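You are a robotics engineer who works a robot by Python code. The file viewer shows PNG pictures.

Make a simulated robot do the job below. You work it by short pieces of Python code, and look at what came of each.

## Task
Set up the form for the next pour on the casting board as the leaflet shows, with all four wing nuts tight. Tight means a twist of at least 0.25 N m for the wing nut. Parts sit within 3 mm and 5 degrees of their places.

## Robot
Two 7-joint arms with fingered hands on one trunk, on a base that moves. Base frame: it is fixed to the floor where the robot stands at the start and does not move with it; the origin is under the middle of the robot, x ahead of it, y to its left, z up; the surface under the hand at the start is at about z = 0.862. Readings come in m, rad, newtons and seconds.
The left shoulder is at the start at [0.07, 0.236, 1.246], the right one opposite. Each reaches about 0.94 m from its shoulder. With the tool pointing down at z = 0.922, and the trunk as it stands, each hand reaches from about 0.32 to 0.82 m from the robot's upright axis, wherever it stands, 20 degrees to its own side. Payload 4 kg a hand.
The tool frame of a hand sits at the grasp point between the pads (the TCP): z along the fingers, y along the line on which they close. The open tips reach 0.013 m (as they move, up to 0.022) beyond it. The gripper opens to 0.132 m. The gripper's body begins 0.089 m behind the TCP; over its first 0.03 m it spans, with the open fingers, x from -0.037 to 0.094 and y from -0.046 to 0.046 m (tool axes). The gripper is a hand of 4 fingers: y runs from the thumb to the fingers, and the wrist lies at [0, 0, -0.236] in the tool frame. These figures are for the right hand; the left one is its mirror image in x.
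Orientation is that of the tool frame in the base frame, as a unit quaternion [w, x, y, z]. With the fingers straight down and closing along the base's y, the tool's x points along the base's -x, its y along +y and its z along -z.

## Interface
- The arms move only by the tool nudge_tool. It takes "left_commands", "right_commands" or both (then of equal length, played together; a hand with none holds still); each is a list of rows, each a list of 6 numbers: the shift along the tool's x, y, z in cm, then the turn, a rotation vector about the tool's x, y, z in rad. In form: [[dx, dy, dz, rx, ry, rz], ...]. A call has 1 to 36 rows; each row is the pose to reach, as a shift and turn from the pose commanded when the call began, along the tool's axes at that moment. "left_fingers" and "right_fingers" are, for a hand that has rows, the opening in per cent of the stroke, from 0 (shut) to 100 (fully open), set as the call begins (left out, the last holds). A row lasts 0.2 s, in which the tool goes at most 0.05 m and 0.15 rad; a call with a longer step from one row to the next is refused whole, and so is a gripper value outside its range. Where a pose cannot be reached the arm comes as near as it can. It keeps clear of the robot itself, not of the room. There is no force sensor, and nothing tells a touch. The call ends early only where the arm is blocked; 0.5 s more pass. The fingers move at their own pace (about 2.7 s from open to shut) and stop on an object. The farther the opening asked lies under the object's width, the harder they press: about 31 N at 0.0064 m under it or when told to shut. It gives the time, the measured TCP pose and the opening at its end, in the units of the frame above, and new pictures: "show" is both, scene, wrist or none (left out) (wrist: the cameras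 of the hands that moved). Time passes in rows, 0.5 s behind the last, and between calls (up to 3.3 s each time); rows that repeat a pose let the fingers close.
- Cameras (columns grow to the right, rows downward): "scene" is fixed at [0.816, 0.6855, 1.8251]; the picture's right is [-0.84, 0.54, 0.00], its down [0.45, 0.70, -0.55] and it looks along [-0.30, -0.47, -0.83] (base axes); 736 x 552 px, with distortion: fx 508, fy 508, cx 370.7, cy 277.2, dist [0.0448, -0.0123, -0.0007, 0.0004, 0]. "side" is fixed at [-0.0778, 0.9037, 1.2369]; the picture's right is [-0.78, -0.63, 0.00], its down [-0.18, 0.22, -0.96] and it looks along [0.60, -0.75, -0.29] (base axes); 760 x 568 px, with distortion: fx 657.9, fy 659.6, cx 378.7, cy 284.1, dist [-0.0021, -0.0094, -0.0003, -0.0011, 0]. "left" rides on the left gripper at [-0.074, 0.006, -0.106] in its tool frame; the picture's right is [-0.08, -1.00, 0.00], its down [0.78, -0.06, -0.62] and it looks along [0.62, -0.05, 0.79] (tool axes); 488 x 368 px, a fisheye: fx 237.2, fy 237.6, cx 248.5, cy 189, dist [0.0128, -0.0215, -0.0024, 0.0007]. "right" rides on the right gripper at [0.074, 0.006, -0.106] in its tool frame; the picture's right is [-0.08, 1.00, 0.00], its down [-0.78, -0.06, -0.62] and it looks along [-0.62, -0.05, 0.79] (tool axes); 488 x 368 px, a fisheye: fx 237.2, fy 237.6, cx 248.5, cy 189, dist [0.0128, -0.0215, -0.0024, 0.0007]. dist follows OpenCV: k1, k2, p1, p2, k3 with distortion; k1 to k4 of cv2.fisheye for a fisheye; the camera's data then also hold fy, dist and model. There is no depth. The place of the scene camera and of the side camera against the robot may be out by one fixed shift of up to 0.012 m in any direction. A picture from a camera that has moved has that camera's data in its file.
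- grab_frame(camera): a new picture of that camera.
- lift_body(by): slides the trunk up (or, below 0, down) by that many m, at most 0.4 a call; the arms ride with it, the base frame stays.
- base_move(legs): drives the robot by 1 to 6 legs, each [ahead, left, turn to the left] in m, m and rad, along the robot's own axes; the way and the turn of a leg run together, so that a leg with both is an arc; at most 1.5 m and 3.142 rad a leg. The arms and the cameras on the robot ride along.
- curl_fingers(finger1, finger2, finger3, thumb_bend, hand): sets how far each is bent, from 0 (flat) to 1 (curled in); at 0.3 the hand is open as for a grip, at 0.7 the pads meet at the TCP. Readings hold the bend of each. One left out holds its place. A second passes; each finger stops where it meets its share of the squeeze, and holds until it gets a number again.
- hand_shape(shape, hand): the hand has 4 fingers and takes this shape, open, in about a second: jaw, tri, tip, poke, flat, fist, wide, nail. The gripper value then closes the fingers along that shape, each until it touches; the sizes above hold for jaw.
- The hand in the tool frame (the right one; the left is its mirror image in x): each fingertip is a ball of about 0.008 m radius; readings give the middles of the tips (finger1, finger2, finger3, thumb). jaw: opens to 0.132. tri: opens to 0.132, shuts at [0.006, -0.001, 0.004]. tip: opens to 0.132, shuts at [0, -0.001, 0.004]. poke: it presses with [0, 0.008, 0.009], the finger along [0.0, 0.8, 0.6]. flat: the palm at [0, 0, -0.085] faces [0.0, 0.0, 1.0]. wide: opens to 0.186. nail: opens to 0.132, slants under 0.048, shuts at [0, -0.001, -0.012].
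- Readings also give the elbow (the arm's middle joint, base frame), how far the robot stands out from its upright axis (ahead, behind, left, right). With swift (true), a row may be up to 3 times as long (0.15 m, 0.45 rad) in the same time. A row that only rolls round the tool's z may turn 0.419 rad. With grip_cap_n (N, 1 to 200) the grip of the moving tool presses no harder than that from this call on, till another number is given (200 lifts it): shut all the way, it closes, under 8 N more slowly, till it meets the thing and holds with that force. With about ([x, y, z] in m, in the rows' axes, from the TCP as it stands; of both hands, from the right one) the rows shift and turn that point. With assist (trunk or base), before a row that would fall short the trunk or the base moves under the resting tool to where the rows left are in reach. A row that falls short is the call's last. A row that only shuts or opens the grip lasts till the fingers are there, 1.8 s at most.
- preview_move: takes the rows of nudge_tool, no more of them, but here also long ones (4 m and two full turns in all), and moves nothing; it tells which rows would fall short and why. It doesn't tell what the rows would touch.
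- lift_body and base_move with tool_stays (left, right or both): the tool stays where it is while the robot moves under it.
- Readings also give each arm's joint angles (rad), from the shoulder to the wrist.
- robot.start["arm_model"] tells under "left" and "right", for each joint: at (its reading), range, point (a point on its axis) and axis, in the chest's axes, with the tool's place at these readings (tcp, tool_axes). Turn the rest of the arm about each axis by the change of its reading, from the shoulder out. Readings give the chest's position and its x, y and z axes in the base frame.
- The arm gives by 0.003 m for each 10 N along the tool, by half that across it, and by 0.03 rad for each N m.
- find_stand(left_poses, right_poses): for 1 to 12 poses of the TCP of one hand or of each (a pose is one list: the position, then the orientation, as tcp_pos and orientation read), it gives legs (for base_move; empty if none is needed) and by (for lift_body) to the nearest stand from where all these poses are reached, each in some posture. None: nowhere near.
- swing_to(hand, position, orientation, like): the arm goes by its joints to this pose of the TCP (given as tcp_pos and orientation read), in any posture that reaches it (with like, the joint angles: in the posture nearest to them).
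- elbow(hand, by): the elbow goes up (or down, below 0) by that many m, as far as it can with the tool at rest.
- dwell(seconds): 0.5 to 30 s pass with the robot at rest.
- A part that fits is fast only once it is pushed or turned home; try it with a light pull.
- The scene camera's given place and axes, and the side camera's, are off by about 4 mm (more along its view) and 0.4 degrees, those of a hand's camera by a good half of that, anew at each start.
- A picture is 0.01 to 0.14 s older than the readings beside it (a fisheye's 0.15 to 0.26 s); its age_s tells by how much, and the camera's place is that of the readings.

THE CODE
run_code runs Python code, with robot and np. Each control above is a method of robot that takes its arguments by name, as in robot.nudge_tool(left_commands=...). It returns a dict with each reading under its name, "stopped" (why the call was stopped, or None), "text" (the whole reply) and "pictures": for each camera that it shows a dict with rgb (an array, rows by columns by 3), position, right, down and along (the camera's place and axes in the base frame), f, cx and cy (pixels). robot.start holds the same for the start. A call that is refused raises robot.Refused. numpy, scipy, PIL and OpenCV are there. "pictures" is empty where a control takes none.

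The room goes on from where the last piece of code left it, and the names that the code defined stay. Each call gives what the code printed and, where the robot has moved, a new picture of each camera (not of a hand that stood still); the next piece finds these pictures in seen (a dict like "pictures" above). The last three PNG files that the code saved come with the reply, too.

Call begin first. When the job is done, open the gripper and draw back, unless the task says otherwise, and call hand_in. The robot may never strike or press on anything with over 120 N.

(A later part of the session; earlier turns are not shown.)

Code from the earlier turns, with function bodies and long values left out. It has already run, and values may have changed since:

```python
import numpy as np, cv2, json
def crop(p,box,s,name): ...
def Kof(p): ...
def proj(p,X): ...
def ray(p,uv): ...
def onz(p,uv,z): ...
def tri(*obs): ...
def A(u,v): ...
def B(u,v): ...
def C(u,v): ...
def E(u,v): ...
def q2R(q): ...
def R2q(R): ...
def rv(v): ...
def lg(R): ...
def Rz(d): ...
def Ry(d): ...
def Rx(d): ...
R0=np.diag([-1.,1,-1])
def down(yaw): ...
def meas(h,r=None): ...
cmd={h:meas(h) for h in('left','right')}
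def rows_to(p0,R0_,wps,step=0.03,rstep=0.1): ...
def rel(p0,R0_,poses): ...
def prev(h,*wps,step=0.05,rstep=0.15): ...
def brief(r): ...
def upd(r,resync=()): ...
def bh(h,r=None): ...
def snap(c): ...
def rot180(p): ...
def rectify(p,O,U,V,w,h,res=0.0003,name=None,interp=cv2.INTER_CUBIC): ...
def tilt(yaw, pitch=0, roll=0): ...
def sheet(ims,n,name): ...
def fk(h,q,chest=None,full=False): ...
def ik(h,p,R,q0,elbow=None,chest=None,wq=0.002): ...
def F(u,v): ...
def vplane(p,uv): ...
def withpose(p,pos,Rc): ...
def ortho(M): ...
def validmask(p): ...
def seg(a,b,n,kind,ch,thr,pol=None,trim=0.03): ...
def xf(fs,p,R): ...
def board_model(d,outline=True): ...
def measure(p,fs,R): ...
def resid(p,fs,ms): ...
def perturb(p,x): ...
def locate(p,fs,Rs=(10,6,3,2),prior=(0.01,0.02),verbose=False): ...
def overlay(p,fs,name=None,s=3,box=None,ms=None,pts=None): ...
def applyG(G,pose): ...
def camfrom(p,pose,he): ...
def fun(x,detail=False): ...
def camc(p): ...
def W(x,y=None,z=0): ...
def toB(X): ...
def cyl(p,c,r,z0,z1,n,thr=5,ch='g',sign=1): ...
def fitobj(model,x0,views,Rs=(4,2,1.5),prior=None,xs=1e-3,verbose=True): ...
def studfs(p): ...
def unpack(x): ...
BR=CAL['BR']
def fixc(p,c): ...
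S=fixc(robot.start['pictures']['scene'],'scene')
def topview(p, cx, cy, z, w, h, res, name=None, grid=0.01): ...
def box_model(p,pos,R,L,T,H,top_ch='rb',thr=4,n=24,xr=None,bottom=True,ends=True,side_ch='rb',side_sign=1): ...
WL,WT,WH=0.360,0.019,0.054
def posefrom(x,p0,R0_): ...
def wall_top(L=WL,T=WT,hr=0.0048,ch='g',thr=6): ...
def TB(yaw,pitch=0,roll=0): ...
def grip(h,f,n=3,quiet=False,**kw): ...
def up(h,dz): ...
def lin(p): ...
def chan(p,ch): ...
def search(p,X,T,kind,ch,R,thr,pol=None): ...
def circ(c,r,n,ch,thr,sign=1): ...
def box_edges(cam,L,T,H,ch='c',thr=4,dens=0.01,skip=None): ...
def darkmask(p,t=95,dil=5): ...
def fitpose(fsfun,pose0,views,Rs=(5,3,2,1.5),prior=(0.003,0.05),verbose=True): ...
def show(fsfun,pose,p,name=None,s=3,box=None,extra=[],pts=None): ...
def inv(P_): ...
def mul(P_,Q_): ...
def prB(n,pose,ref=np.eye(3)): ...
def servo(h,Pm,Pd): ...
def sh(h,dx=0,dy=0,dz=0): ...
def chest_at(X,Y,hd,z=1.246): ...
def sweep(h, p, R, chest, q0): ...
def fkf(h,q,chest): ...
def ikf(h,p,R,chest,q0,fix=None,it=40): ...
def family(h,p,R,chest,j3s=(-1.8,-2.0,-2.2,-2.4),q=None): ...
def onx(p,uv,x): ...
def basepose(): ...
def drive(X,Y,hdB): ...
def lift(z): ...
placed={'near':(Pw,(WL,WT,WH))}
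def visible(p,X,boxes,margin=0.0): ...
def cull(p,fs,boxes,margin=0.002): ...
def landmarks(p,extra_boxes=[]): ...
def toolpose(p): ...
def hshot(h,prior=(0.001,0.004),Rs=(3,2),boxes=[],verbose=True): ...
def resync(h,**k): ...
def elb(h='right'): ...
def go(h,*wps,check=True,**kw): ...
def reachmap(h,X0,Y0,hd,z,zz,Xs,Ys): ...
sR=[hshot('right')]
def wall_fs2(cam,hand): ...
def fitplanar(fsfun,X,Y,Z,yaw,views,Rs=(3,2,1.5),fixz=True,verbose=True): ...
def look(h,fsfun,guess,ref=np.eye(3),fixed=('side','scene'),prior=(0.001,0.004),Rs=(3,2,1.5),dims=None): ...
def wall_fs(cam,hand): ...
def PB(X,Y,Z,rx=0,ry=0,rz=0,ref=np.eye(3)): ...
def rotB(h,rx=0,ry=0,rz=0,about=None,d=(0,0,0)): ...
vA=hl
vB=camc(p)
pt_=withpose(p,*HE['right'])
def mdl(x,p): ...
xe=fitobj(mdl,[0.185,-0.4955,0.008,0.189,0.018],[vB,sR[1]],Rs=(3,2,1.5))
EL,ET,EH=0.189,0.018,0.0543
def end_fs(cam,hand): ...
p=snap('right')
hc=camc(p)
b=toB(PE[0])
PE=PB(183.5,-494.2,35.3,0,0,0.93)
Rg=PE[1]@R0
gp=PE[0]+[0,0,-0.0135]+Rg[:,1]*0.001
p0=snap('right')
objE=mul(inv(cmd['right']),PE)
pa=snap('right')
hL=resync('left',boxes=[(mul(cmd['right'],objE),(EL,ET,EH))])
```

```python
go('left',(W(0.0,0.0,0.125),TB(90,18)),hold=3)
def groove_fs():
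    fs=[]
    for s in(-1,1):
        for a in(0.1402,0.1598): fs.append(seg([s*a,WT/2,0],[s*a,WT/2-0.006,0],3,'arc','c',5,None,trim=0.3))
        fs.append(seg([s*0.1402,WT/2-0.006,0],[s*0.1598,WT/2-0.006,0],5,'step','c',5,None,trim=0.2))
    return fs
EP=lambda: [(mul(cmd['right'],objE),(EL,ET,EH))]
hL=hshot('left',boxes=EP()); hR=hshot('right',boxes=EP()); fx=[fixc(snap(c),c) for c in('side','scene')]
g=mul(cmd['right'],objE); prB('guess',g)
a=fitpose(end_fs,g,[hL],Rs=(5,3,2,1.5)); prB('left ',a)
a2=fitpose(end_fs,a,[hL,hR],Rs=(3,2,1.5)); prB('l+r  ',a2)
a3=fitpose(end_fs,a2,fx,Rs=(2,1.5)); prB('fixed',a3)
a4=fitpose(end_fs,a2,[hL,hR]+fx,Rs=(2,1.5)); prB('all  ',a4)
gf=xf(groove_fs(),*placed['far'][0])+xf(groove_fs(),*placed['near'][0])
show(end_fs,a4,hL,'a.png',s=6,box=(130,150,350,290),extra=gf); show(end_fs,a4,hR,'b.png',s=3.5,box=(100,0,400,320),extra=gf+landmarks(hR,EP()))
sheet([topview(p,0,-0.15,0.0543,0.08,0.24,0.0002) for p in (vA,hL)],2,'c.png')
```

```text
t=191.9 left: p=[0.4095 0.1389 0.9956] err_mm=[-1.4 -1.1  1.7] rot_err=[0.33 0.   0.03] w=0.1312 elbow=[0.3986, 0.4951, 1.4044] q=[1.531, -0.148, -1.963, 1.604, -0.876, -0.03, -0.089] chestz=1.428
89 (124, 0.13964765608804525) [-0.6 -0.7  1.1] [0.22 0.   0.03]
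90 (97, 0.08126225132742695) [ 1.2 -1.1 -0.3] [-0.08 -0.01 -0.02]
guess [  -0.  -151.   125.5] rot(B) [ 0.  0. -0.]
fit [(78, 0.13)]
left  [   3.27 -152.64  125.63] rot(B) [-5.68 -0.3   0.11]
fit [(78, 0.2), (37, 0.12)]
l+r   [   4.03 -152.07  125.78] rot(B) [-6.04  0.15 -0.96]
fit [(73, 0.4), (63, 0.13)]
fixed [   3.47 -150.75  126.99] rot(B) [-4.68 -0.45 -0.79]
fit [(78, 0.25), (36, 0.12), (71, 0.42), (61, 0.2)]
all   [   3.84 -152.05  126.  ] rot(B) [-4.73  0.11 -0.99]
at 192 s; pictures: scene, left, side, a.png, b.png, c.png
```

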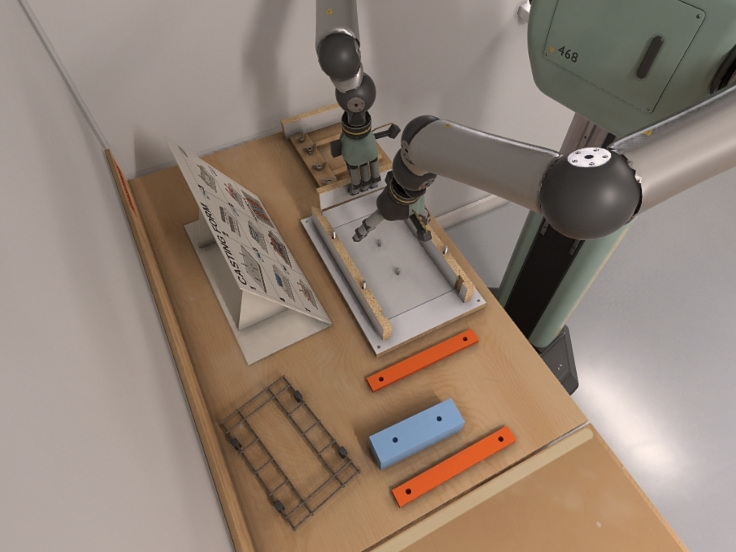

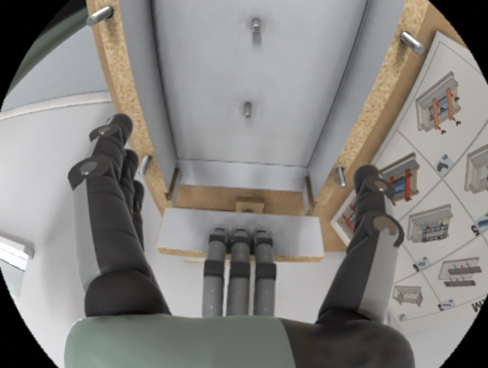

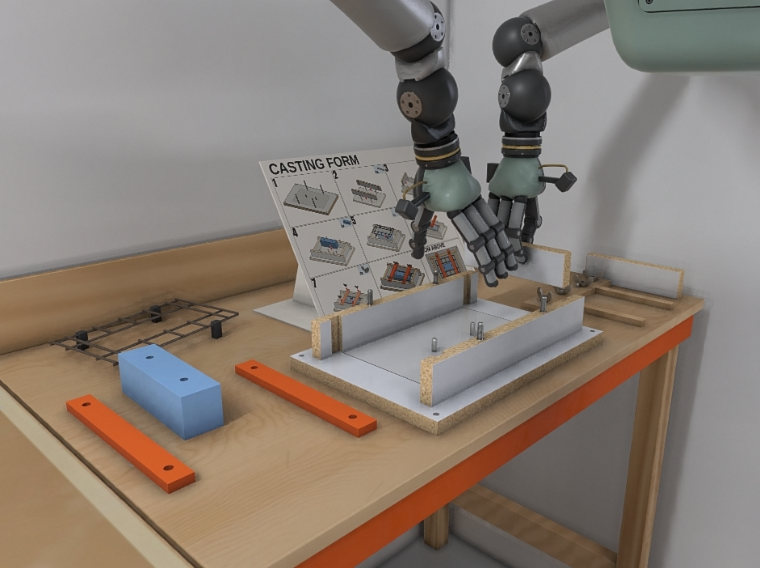

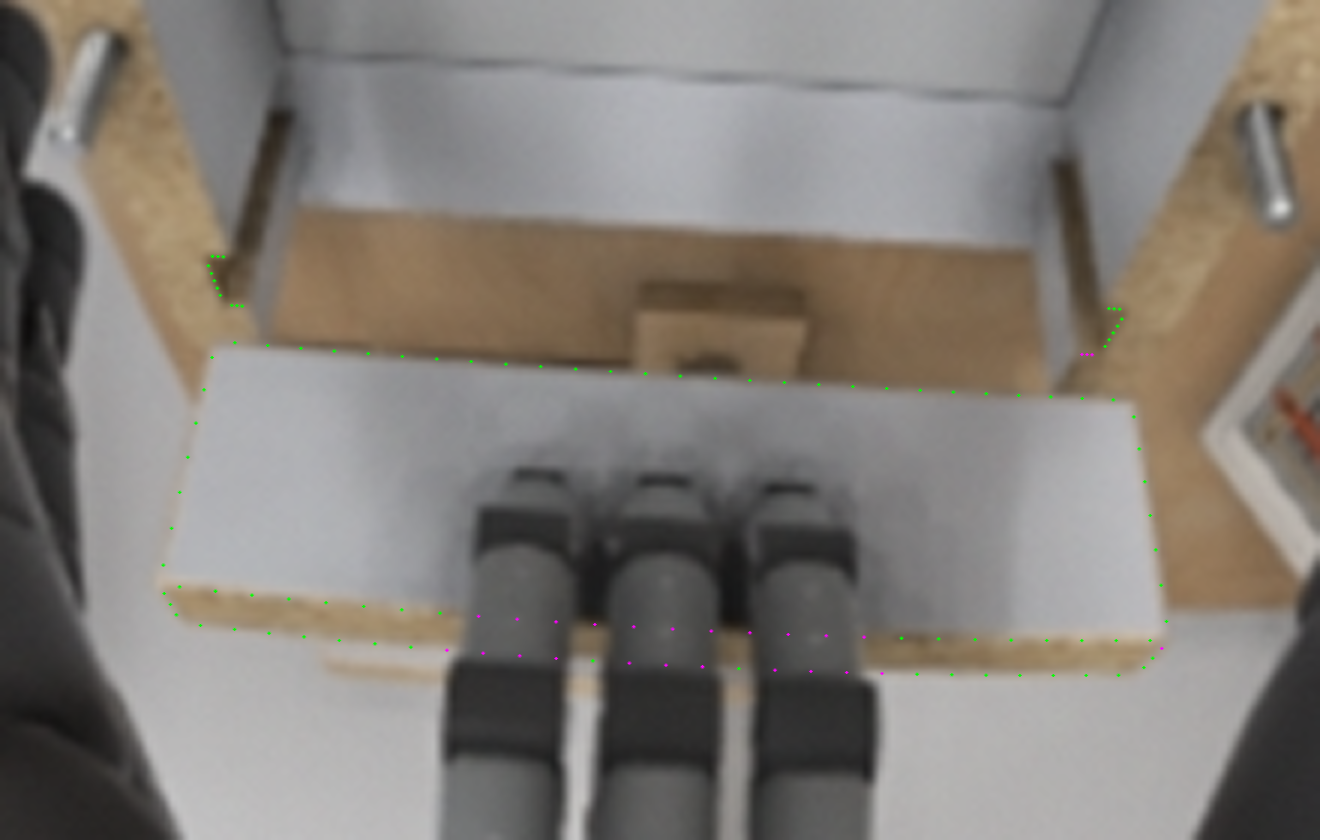

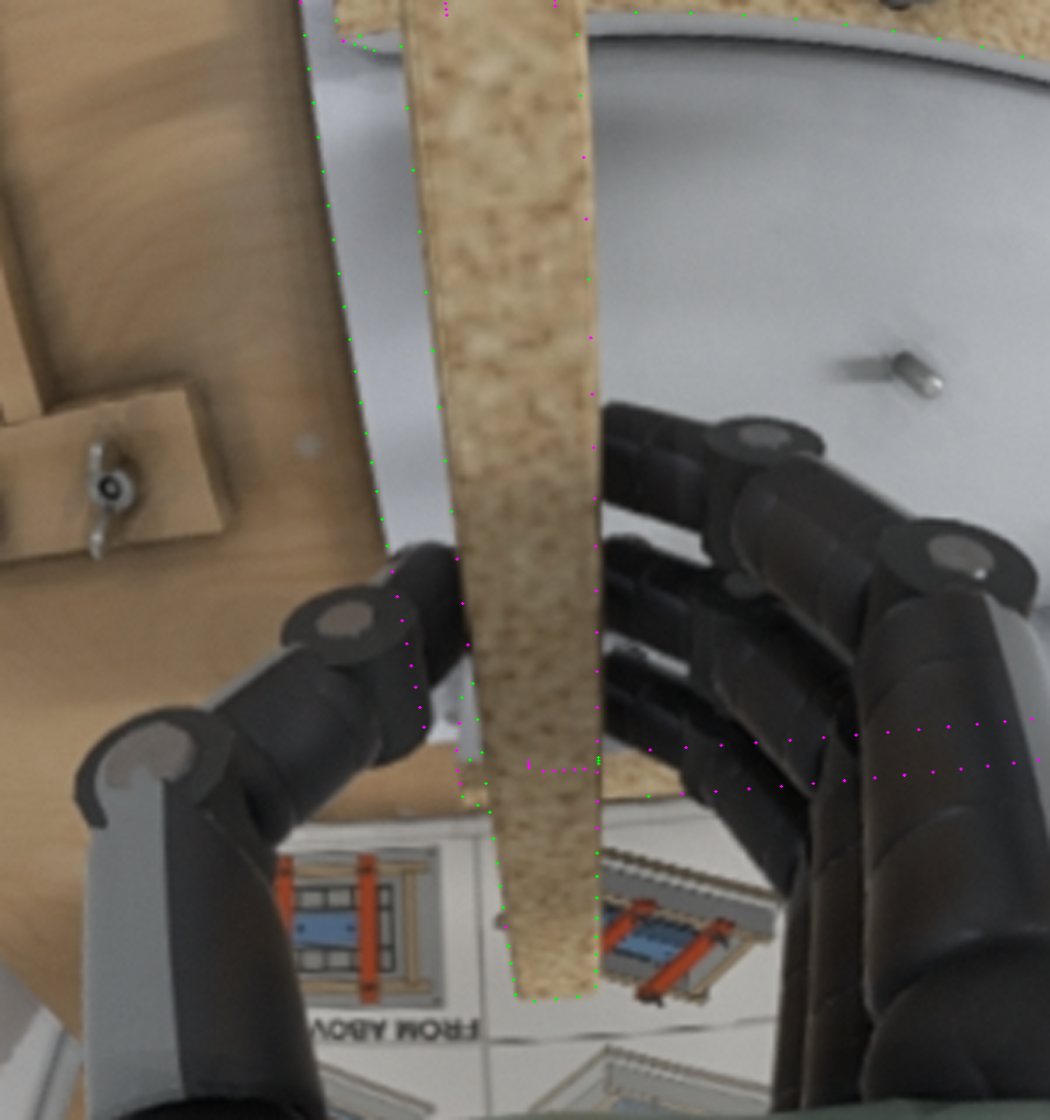

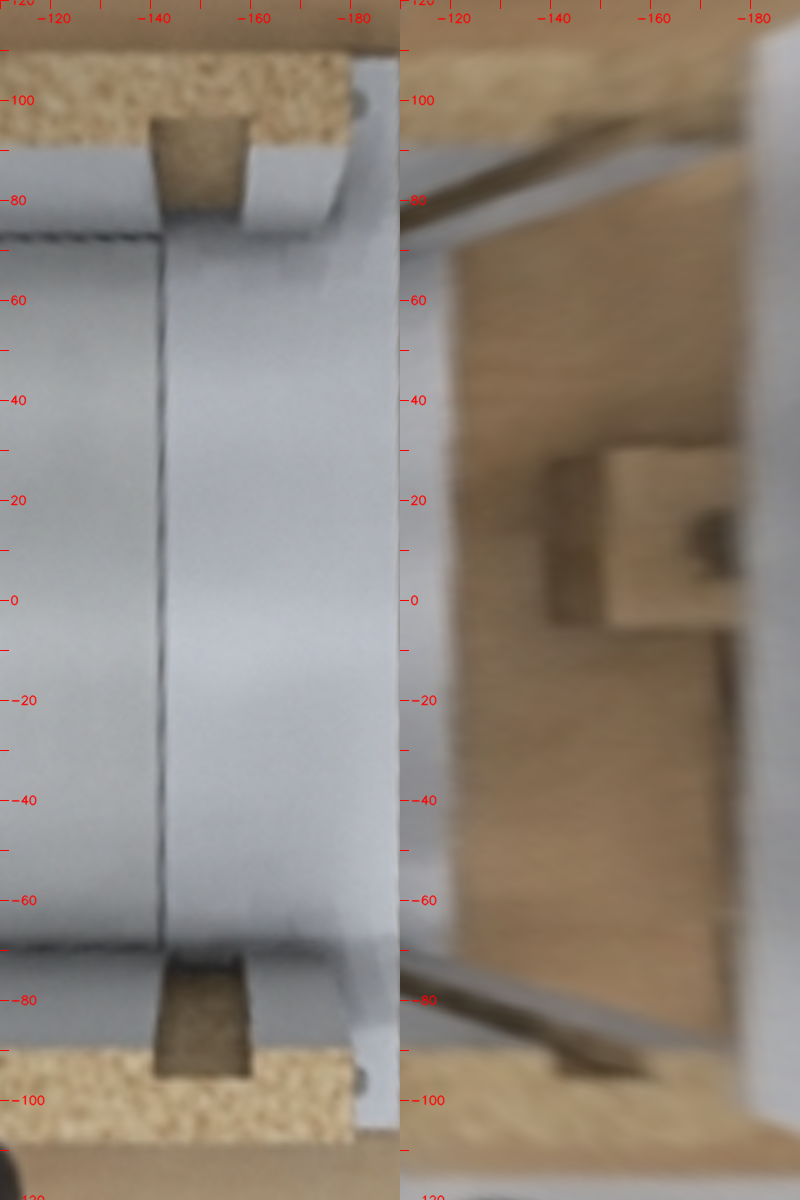

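```python
Pm=PB(3.6,-151.9,126.0,-5.3,0,-0.9); Pd=PB(0.5,-150.2,112.5,0,0,0.15)
go('right',servo('right',Pm,Pd),step=0.006,rstep=0.02,hold=3)
objE=mul(inv(cmd['right']),Pd)
def lookE(g,hold='right',obs='left',fixed=('side','scene'),ref=np.eye(3)):
    bx=[(g,(EL,ET,EH))]
    hL=hshot(obs,boxes=bx); hR=hshot(hold,boxes=bx); fx=[fixc(snap(c),c) for c in fixed]
    prB('obs  ',fitpose(end_fs,g,[hL],Rs=(3,2,1.5),verbose=False),ref)
    prB('own  ',fitpose(end_fs,g,[hR],Rs=(4,3,2,1.5),prior=(0.002,0.01),verbose=False),ref)
    a2=fitpose(end_fs,g,[hL,hR],Rs=(4,3,2,1.5)); prB('l+r  ',a2,ref)
    prB('fixed',fitpose(end_fs,a2,fx,Rs=(2,1.5),verbose=False),ref)
    a4=fitpose(end_fs,a2,[hL,hR]+fx,Rs=(2,1.5)); prB('all  ',a4,ref)
    print('bottom ends',[np.round(1000*toB(a4[0]+a4[1]@[s*EL/2,0,-EH]),1) for s in(-1,1)])
    return a4,hL,hR,fx
a4,hL,hR,fx=lookE(Pd)
show(end_fs,a4,hL,'a.png',s=6,box=(130,150,350,290),extra=gf); show(end_fs,a4,hR,'b.png',s=3.5,box=(100,0,400,320),extra=gf+landmarks(hR,EP()))
sheet([show(end_fs,a4,fx[0],None,s=8,box=(460,230,610,330),extra=gf),show(end_fs,a4,fx[1],None,s=8,box=(280,140,430,240),extra=gf)],1,'c.png')
```

```text
t=193.6 right: p=[ 0.3949 -0.0053  0.9675] err_mm=[ 1.5  0.8 -0.1] rot_err=[-0.14 -0.08 -0.15] w=0.0126 elbow=[0.2659, -0.2591, 1.3969] q=[1.339, 1.382, -1.895, 2.234, -1.061, -0.321, 0.99] chestz=1.428
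93 (116, 0.13027273482917295) [-0.9 -0.1  1.2] [0.22 0.01 0.03]
94 (118, 0.11293392109352082) [ 1.  -0.3 -0.6] [-0.12 -0.02 -0.14]
obs   [   0.07 -150.56  112.04] rot(B) [-0.32 -0.36  0.3 ]
own   [   0.11 -150.33  116.83] rot(B) [ 0.    0.06 -0.25]
fit [(71, 0.15), (35, 0.42)]
l+r   [   0.13 -150.22  112.18] rot(B) [-0.43 -0.27  0.11]
fixed [  -0.37 -148.09  113.49] rot(B) [ 1.28 -0.49 -0.4 ]
fit [(71, 0.2), (32, 0.46), (78, 0.55), (45, 0.41)]
all   [   0.14 -150.2   112.34] rot(B) [ 0.16 -0.27  0.11]
bottom ends [array([ -94.1, -150.2,   57.6]), array([  94.9, -149.9,   58.5])]
at 194 s; pictures: scene, right, side, a.png, b.png, c.png
```

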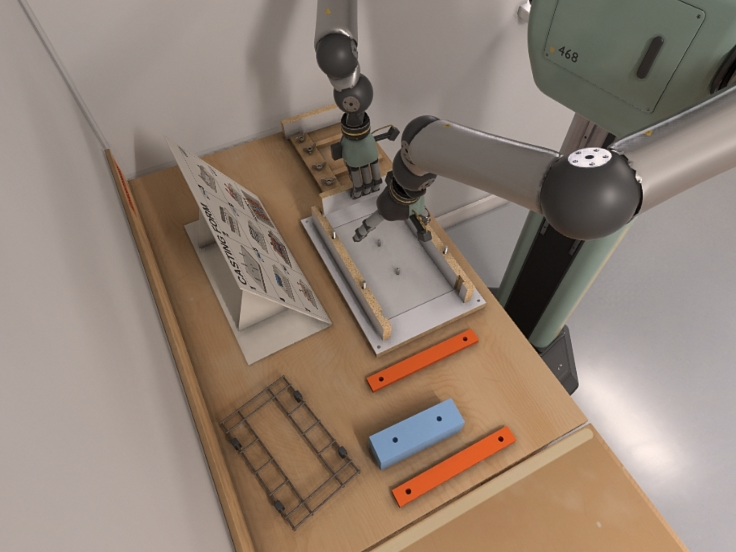

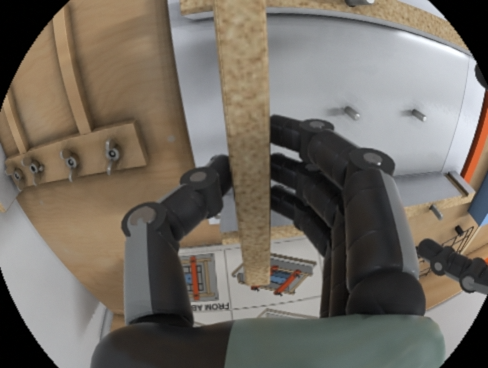

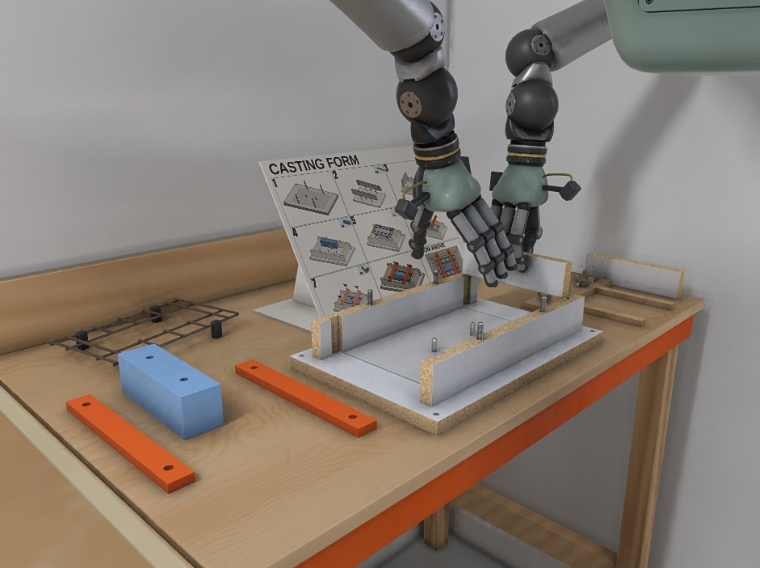

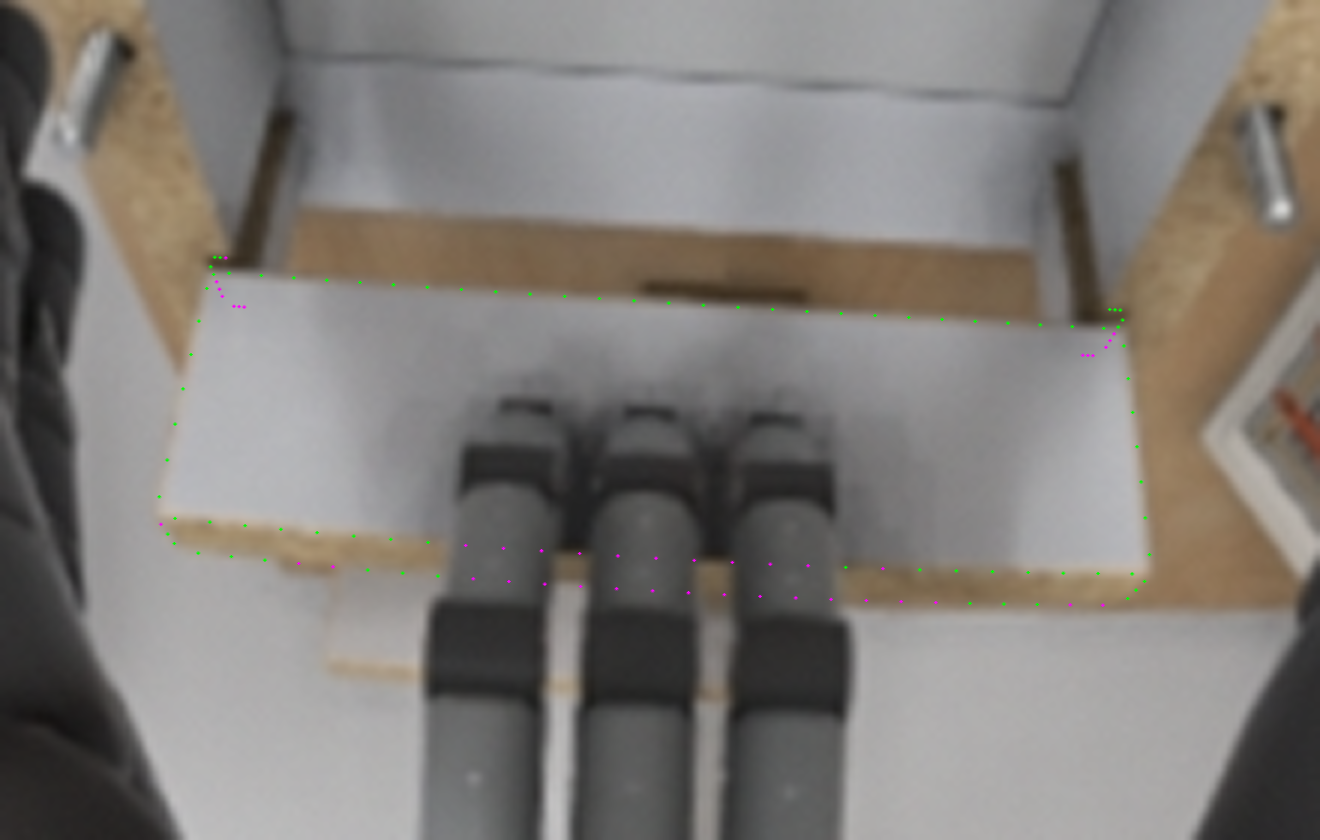

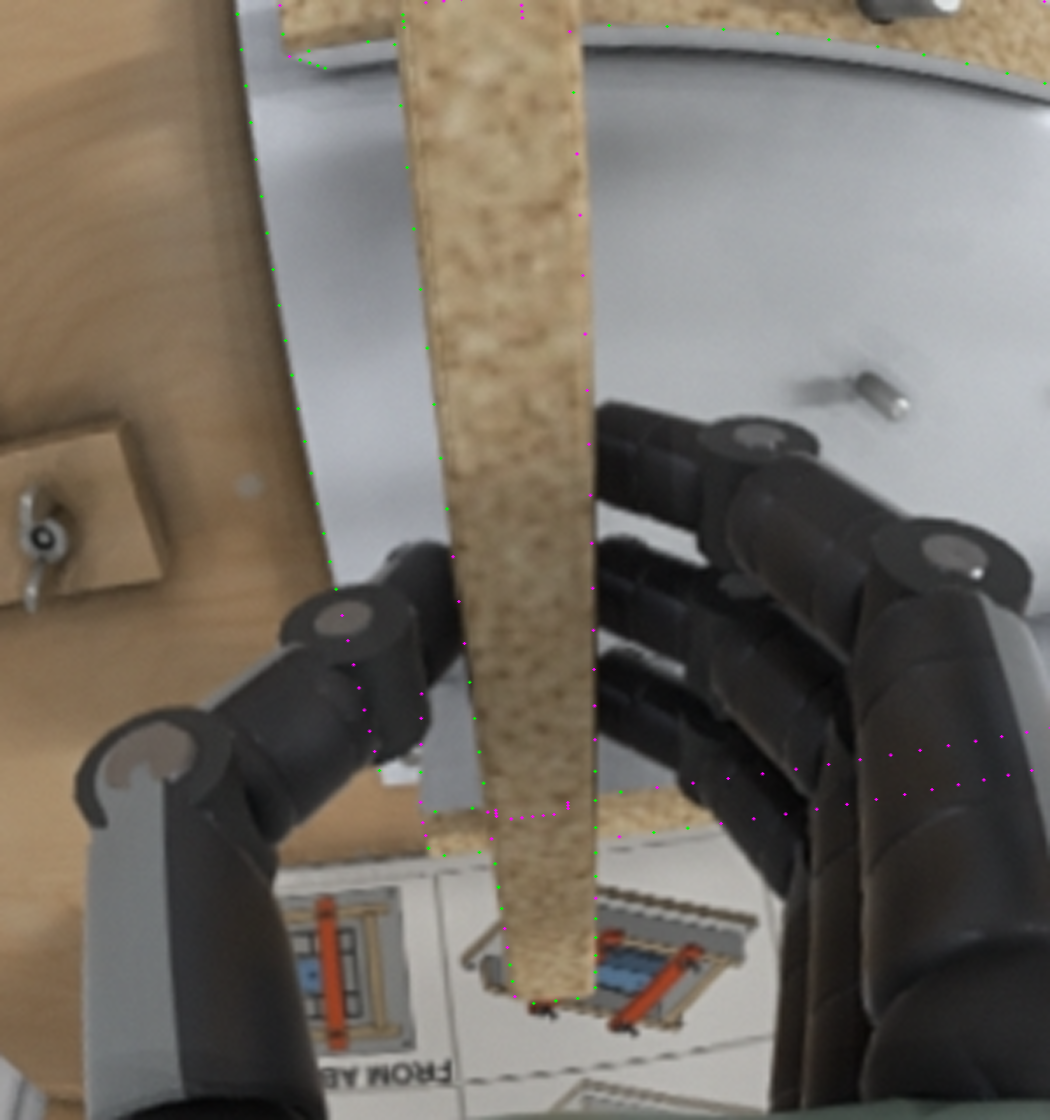

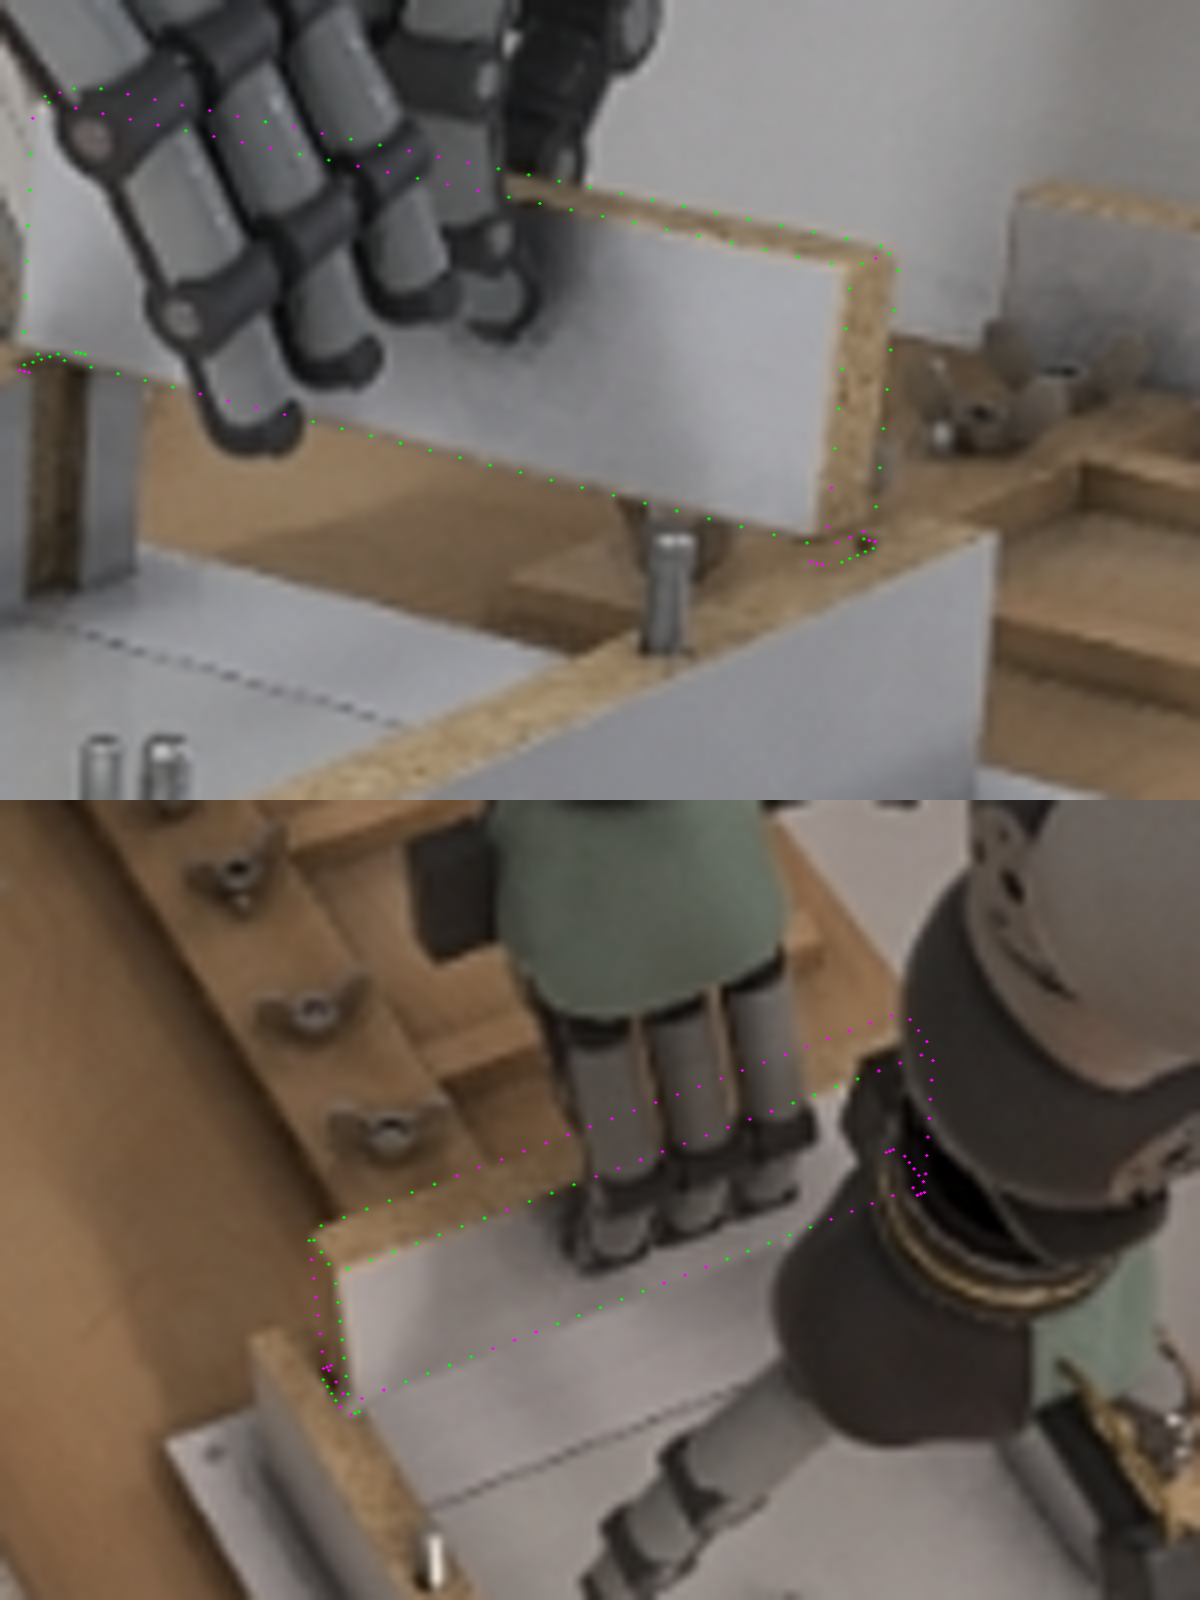

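```python
crop(hR,(215,225,295,300),12,'a.png')
crop(sR[1],(140,0,240,80),12,'b.png')
sheet([cv2.resize(hL['rgb'][175:250,145:205],None,fx=12,fy=12,interpolation=cv2.INTER_CUBIC),cv2.resize(hL['rgb'][185:260,280:340],None,fx=12,fy=12,interpolation=cv2.INTER_CUBIC)],2,'c.png')
```

```text
at 194 s; pictures: a.png, b.png, c.png
```

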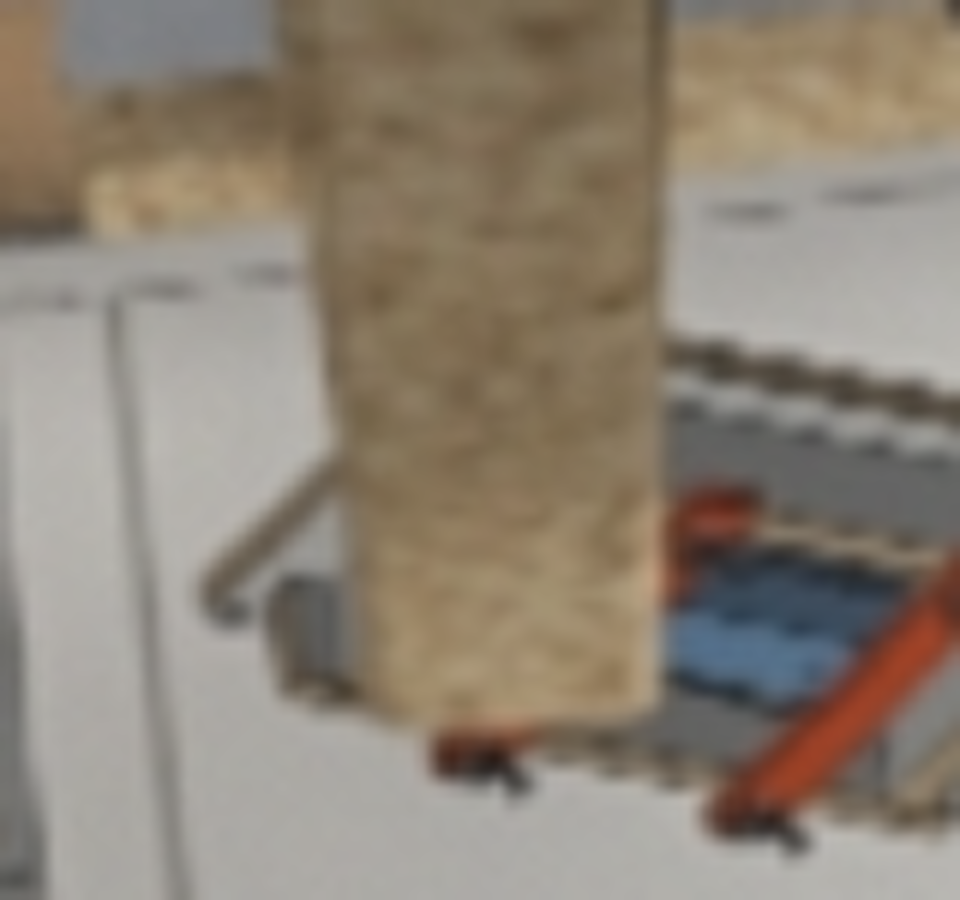

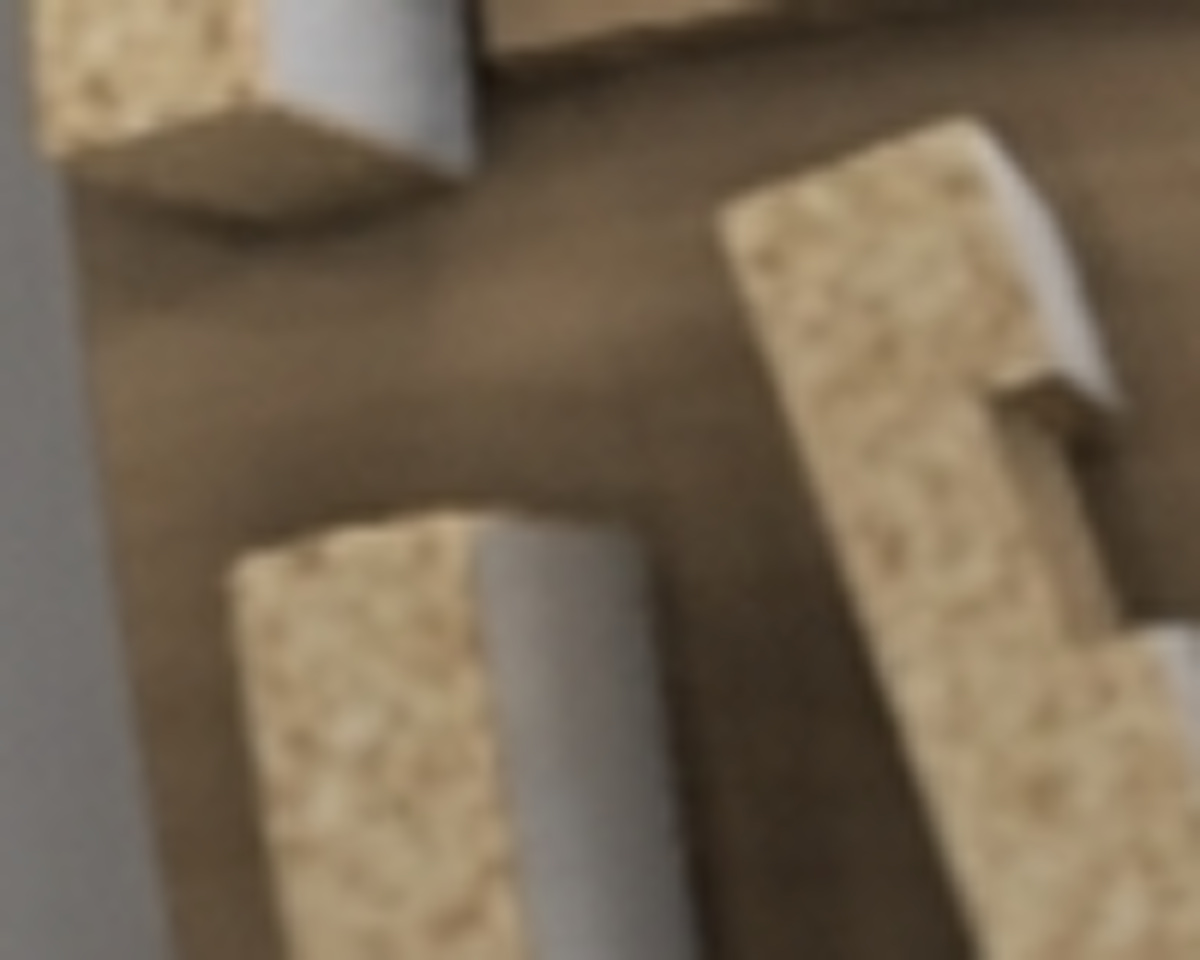

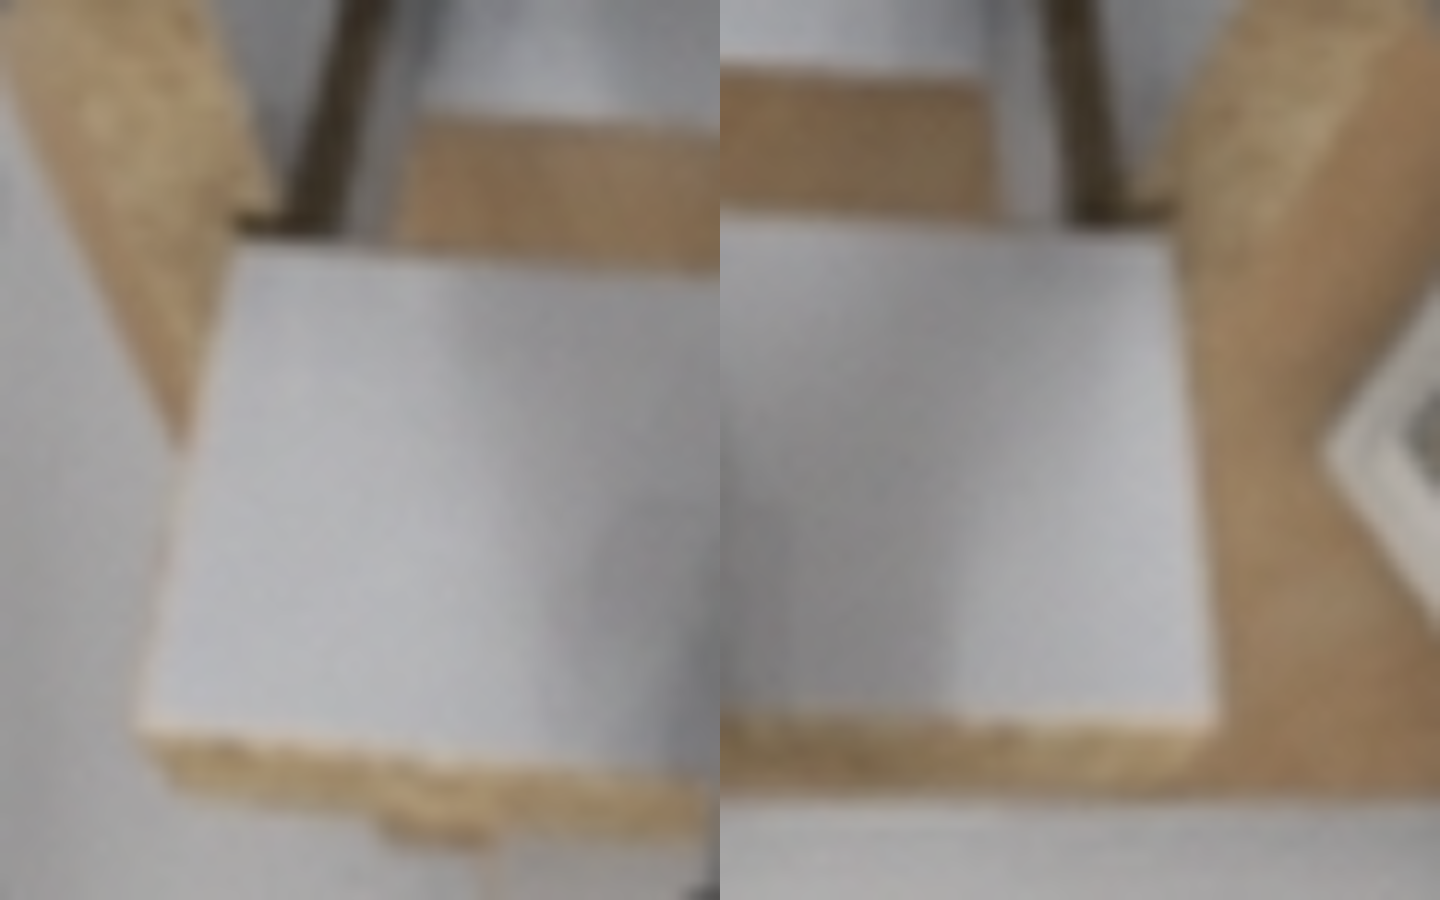

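```python
EL,ET,EH=0.1895,0.0187,0.0540
go('right',sh('right',0.1,0,-9),step=0.0015,hold=1)
a4,hL,hR,fx=lookE(PB(0.3,-150.2,103.3))
show(end_fs,a4,hL,'a.png',s=6,box=(130,150,350,290))
crop(fx[0],(460,230,610,330),8,'b.png')
```

```text
t=195.3 right: p=[ 0.3937 -0.0053  0.9634] err_mm=[0.2 0.8 4.8] rot_err=[-0.14 -0.2  -0.04] w=0.013 elbow=[0.2701, -0.2557, 1.398] q=[1.325, 1.377, -1.899, 2.224, -1.042, -0.33, 0.979] chestz=1.428
97 (113, 0.15370480622130342) [-1.2 -0.1  1.3] [ 0.21 -0.01  0.04]
98 (105, 0.09154188793681492) [0.2 0.3 2.9] [ 0.02 -0.26 -0.08]
obs   [   0.22 -150.93  107.29] rot(B) [ 1.09 -0.07  0.09]
own   [  -3.51 -149.71  109.07] rot(B) [ 0.01 -0.08 -0.12]
fit [(66, 0.13), (39, 0.25)]
l+r   [   0.25 -149.69  107.87] rot(B) [ 0.57  0.06 -0.15]
fixed [  -0.41 -148.31  108.96] rot(B) [ 2.72 -0.21 -0.69]
fit [(65, 0.18), (37, 0.22), (80, 0.51), (46, 0.49)]
all   [   0.28 -149.7   108.13] rot(B) [ 1.48 -0.06 -0.14]
bottom ends [array([ -94.4, -148.1,   54. ]), array([  95.1, -148.5,   54.3])]
at 195 s; pictures: scene, right, side, a.png, b.png
```

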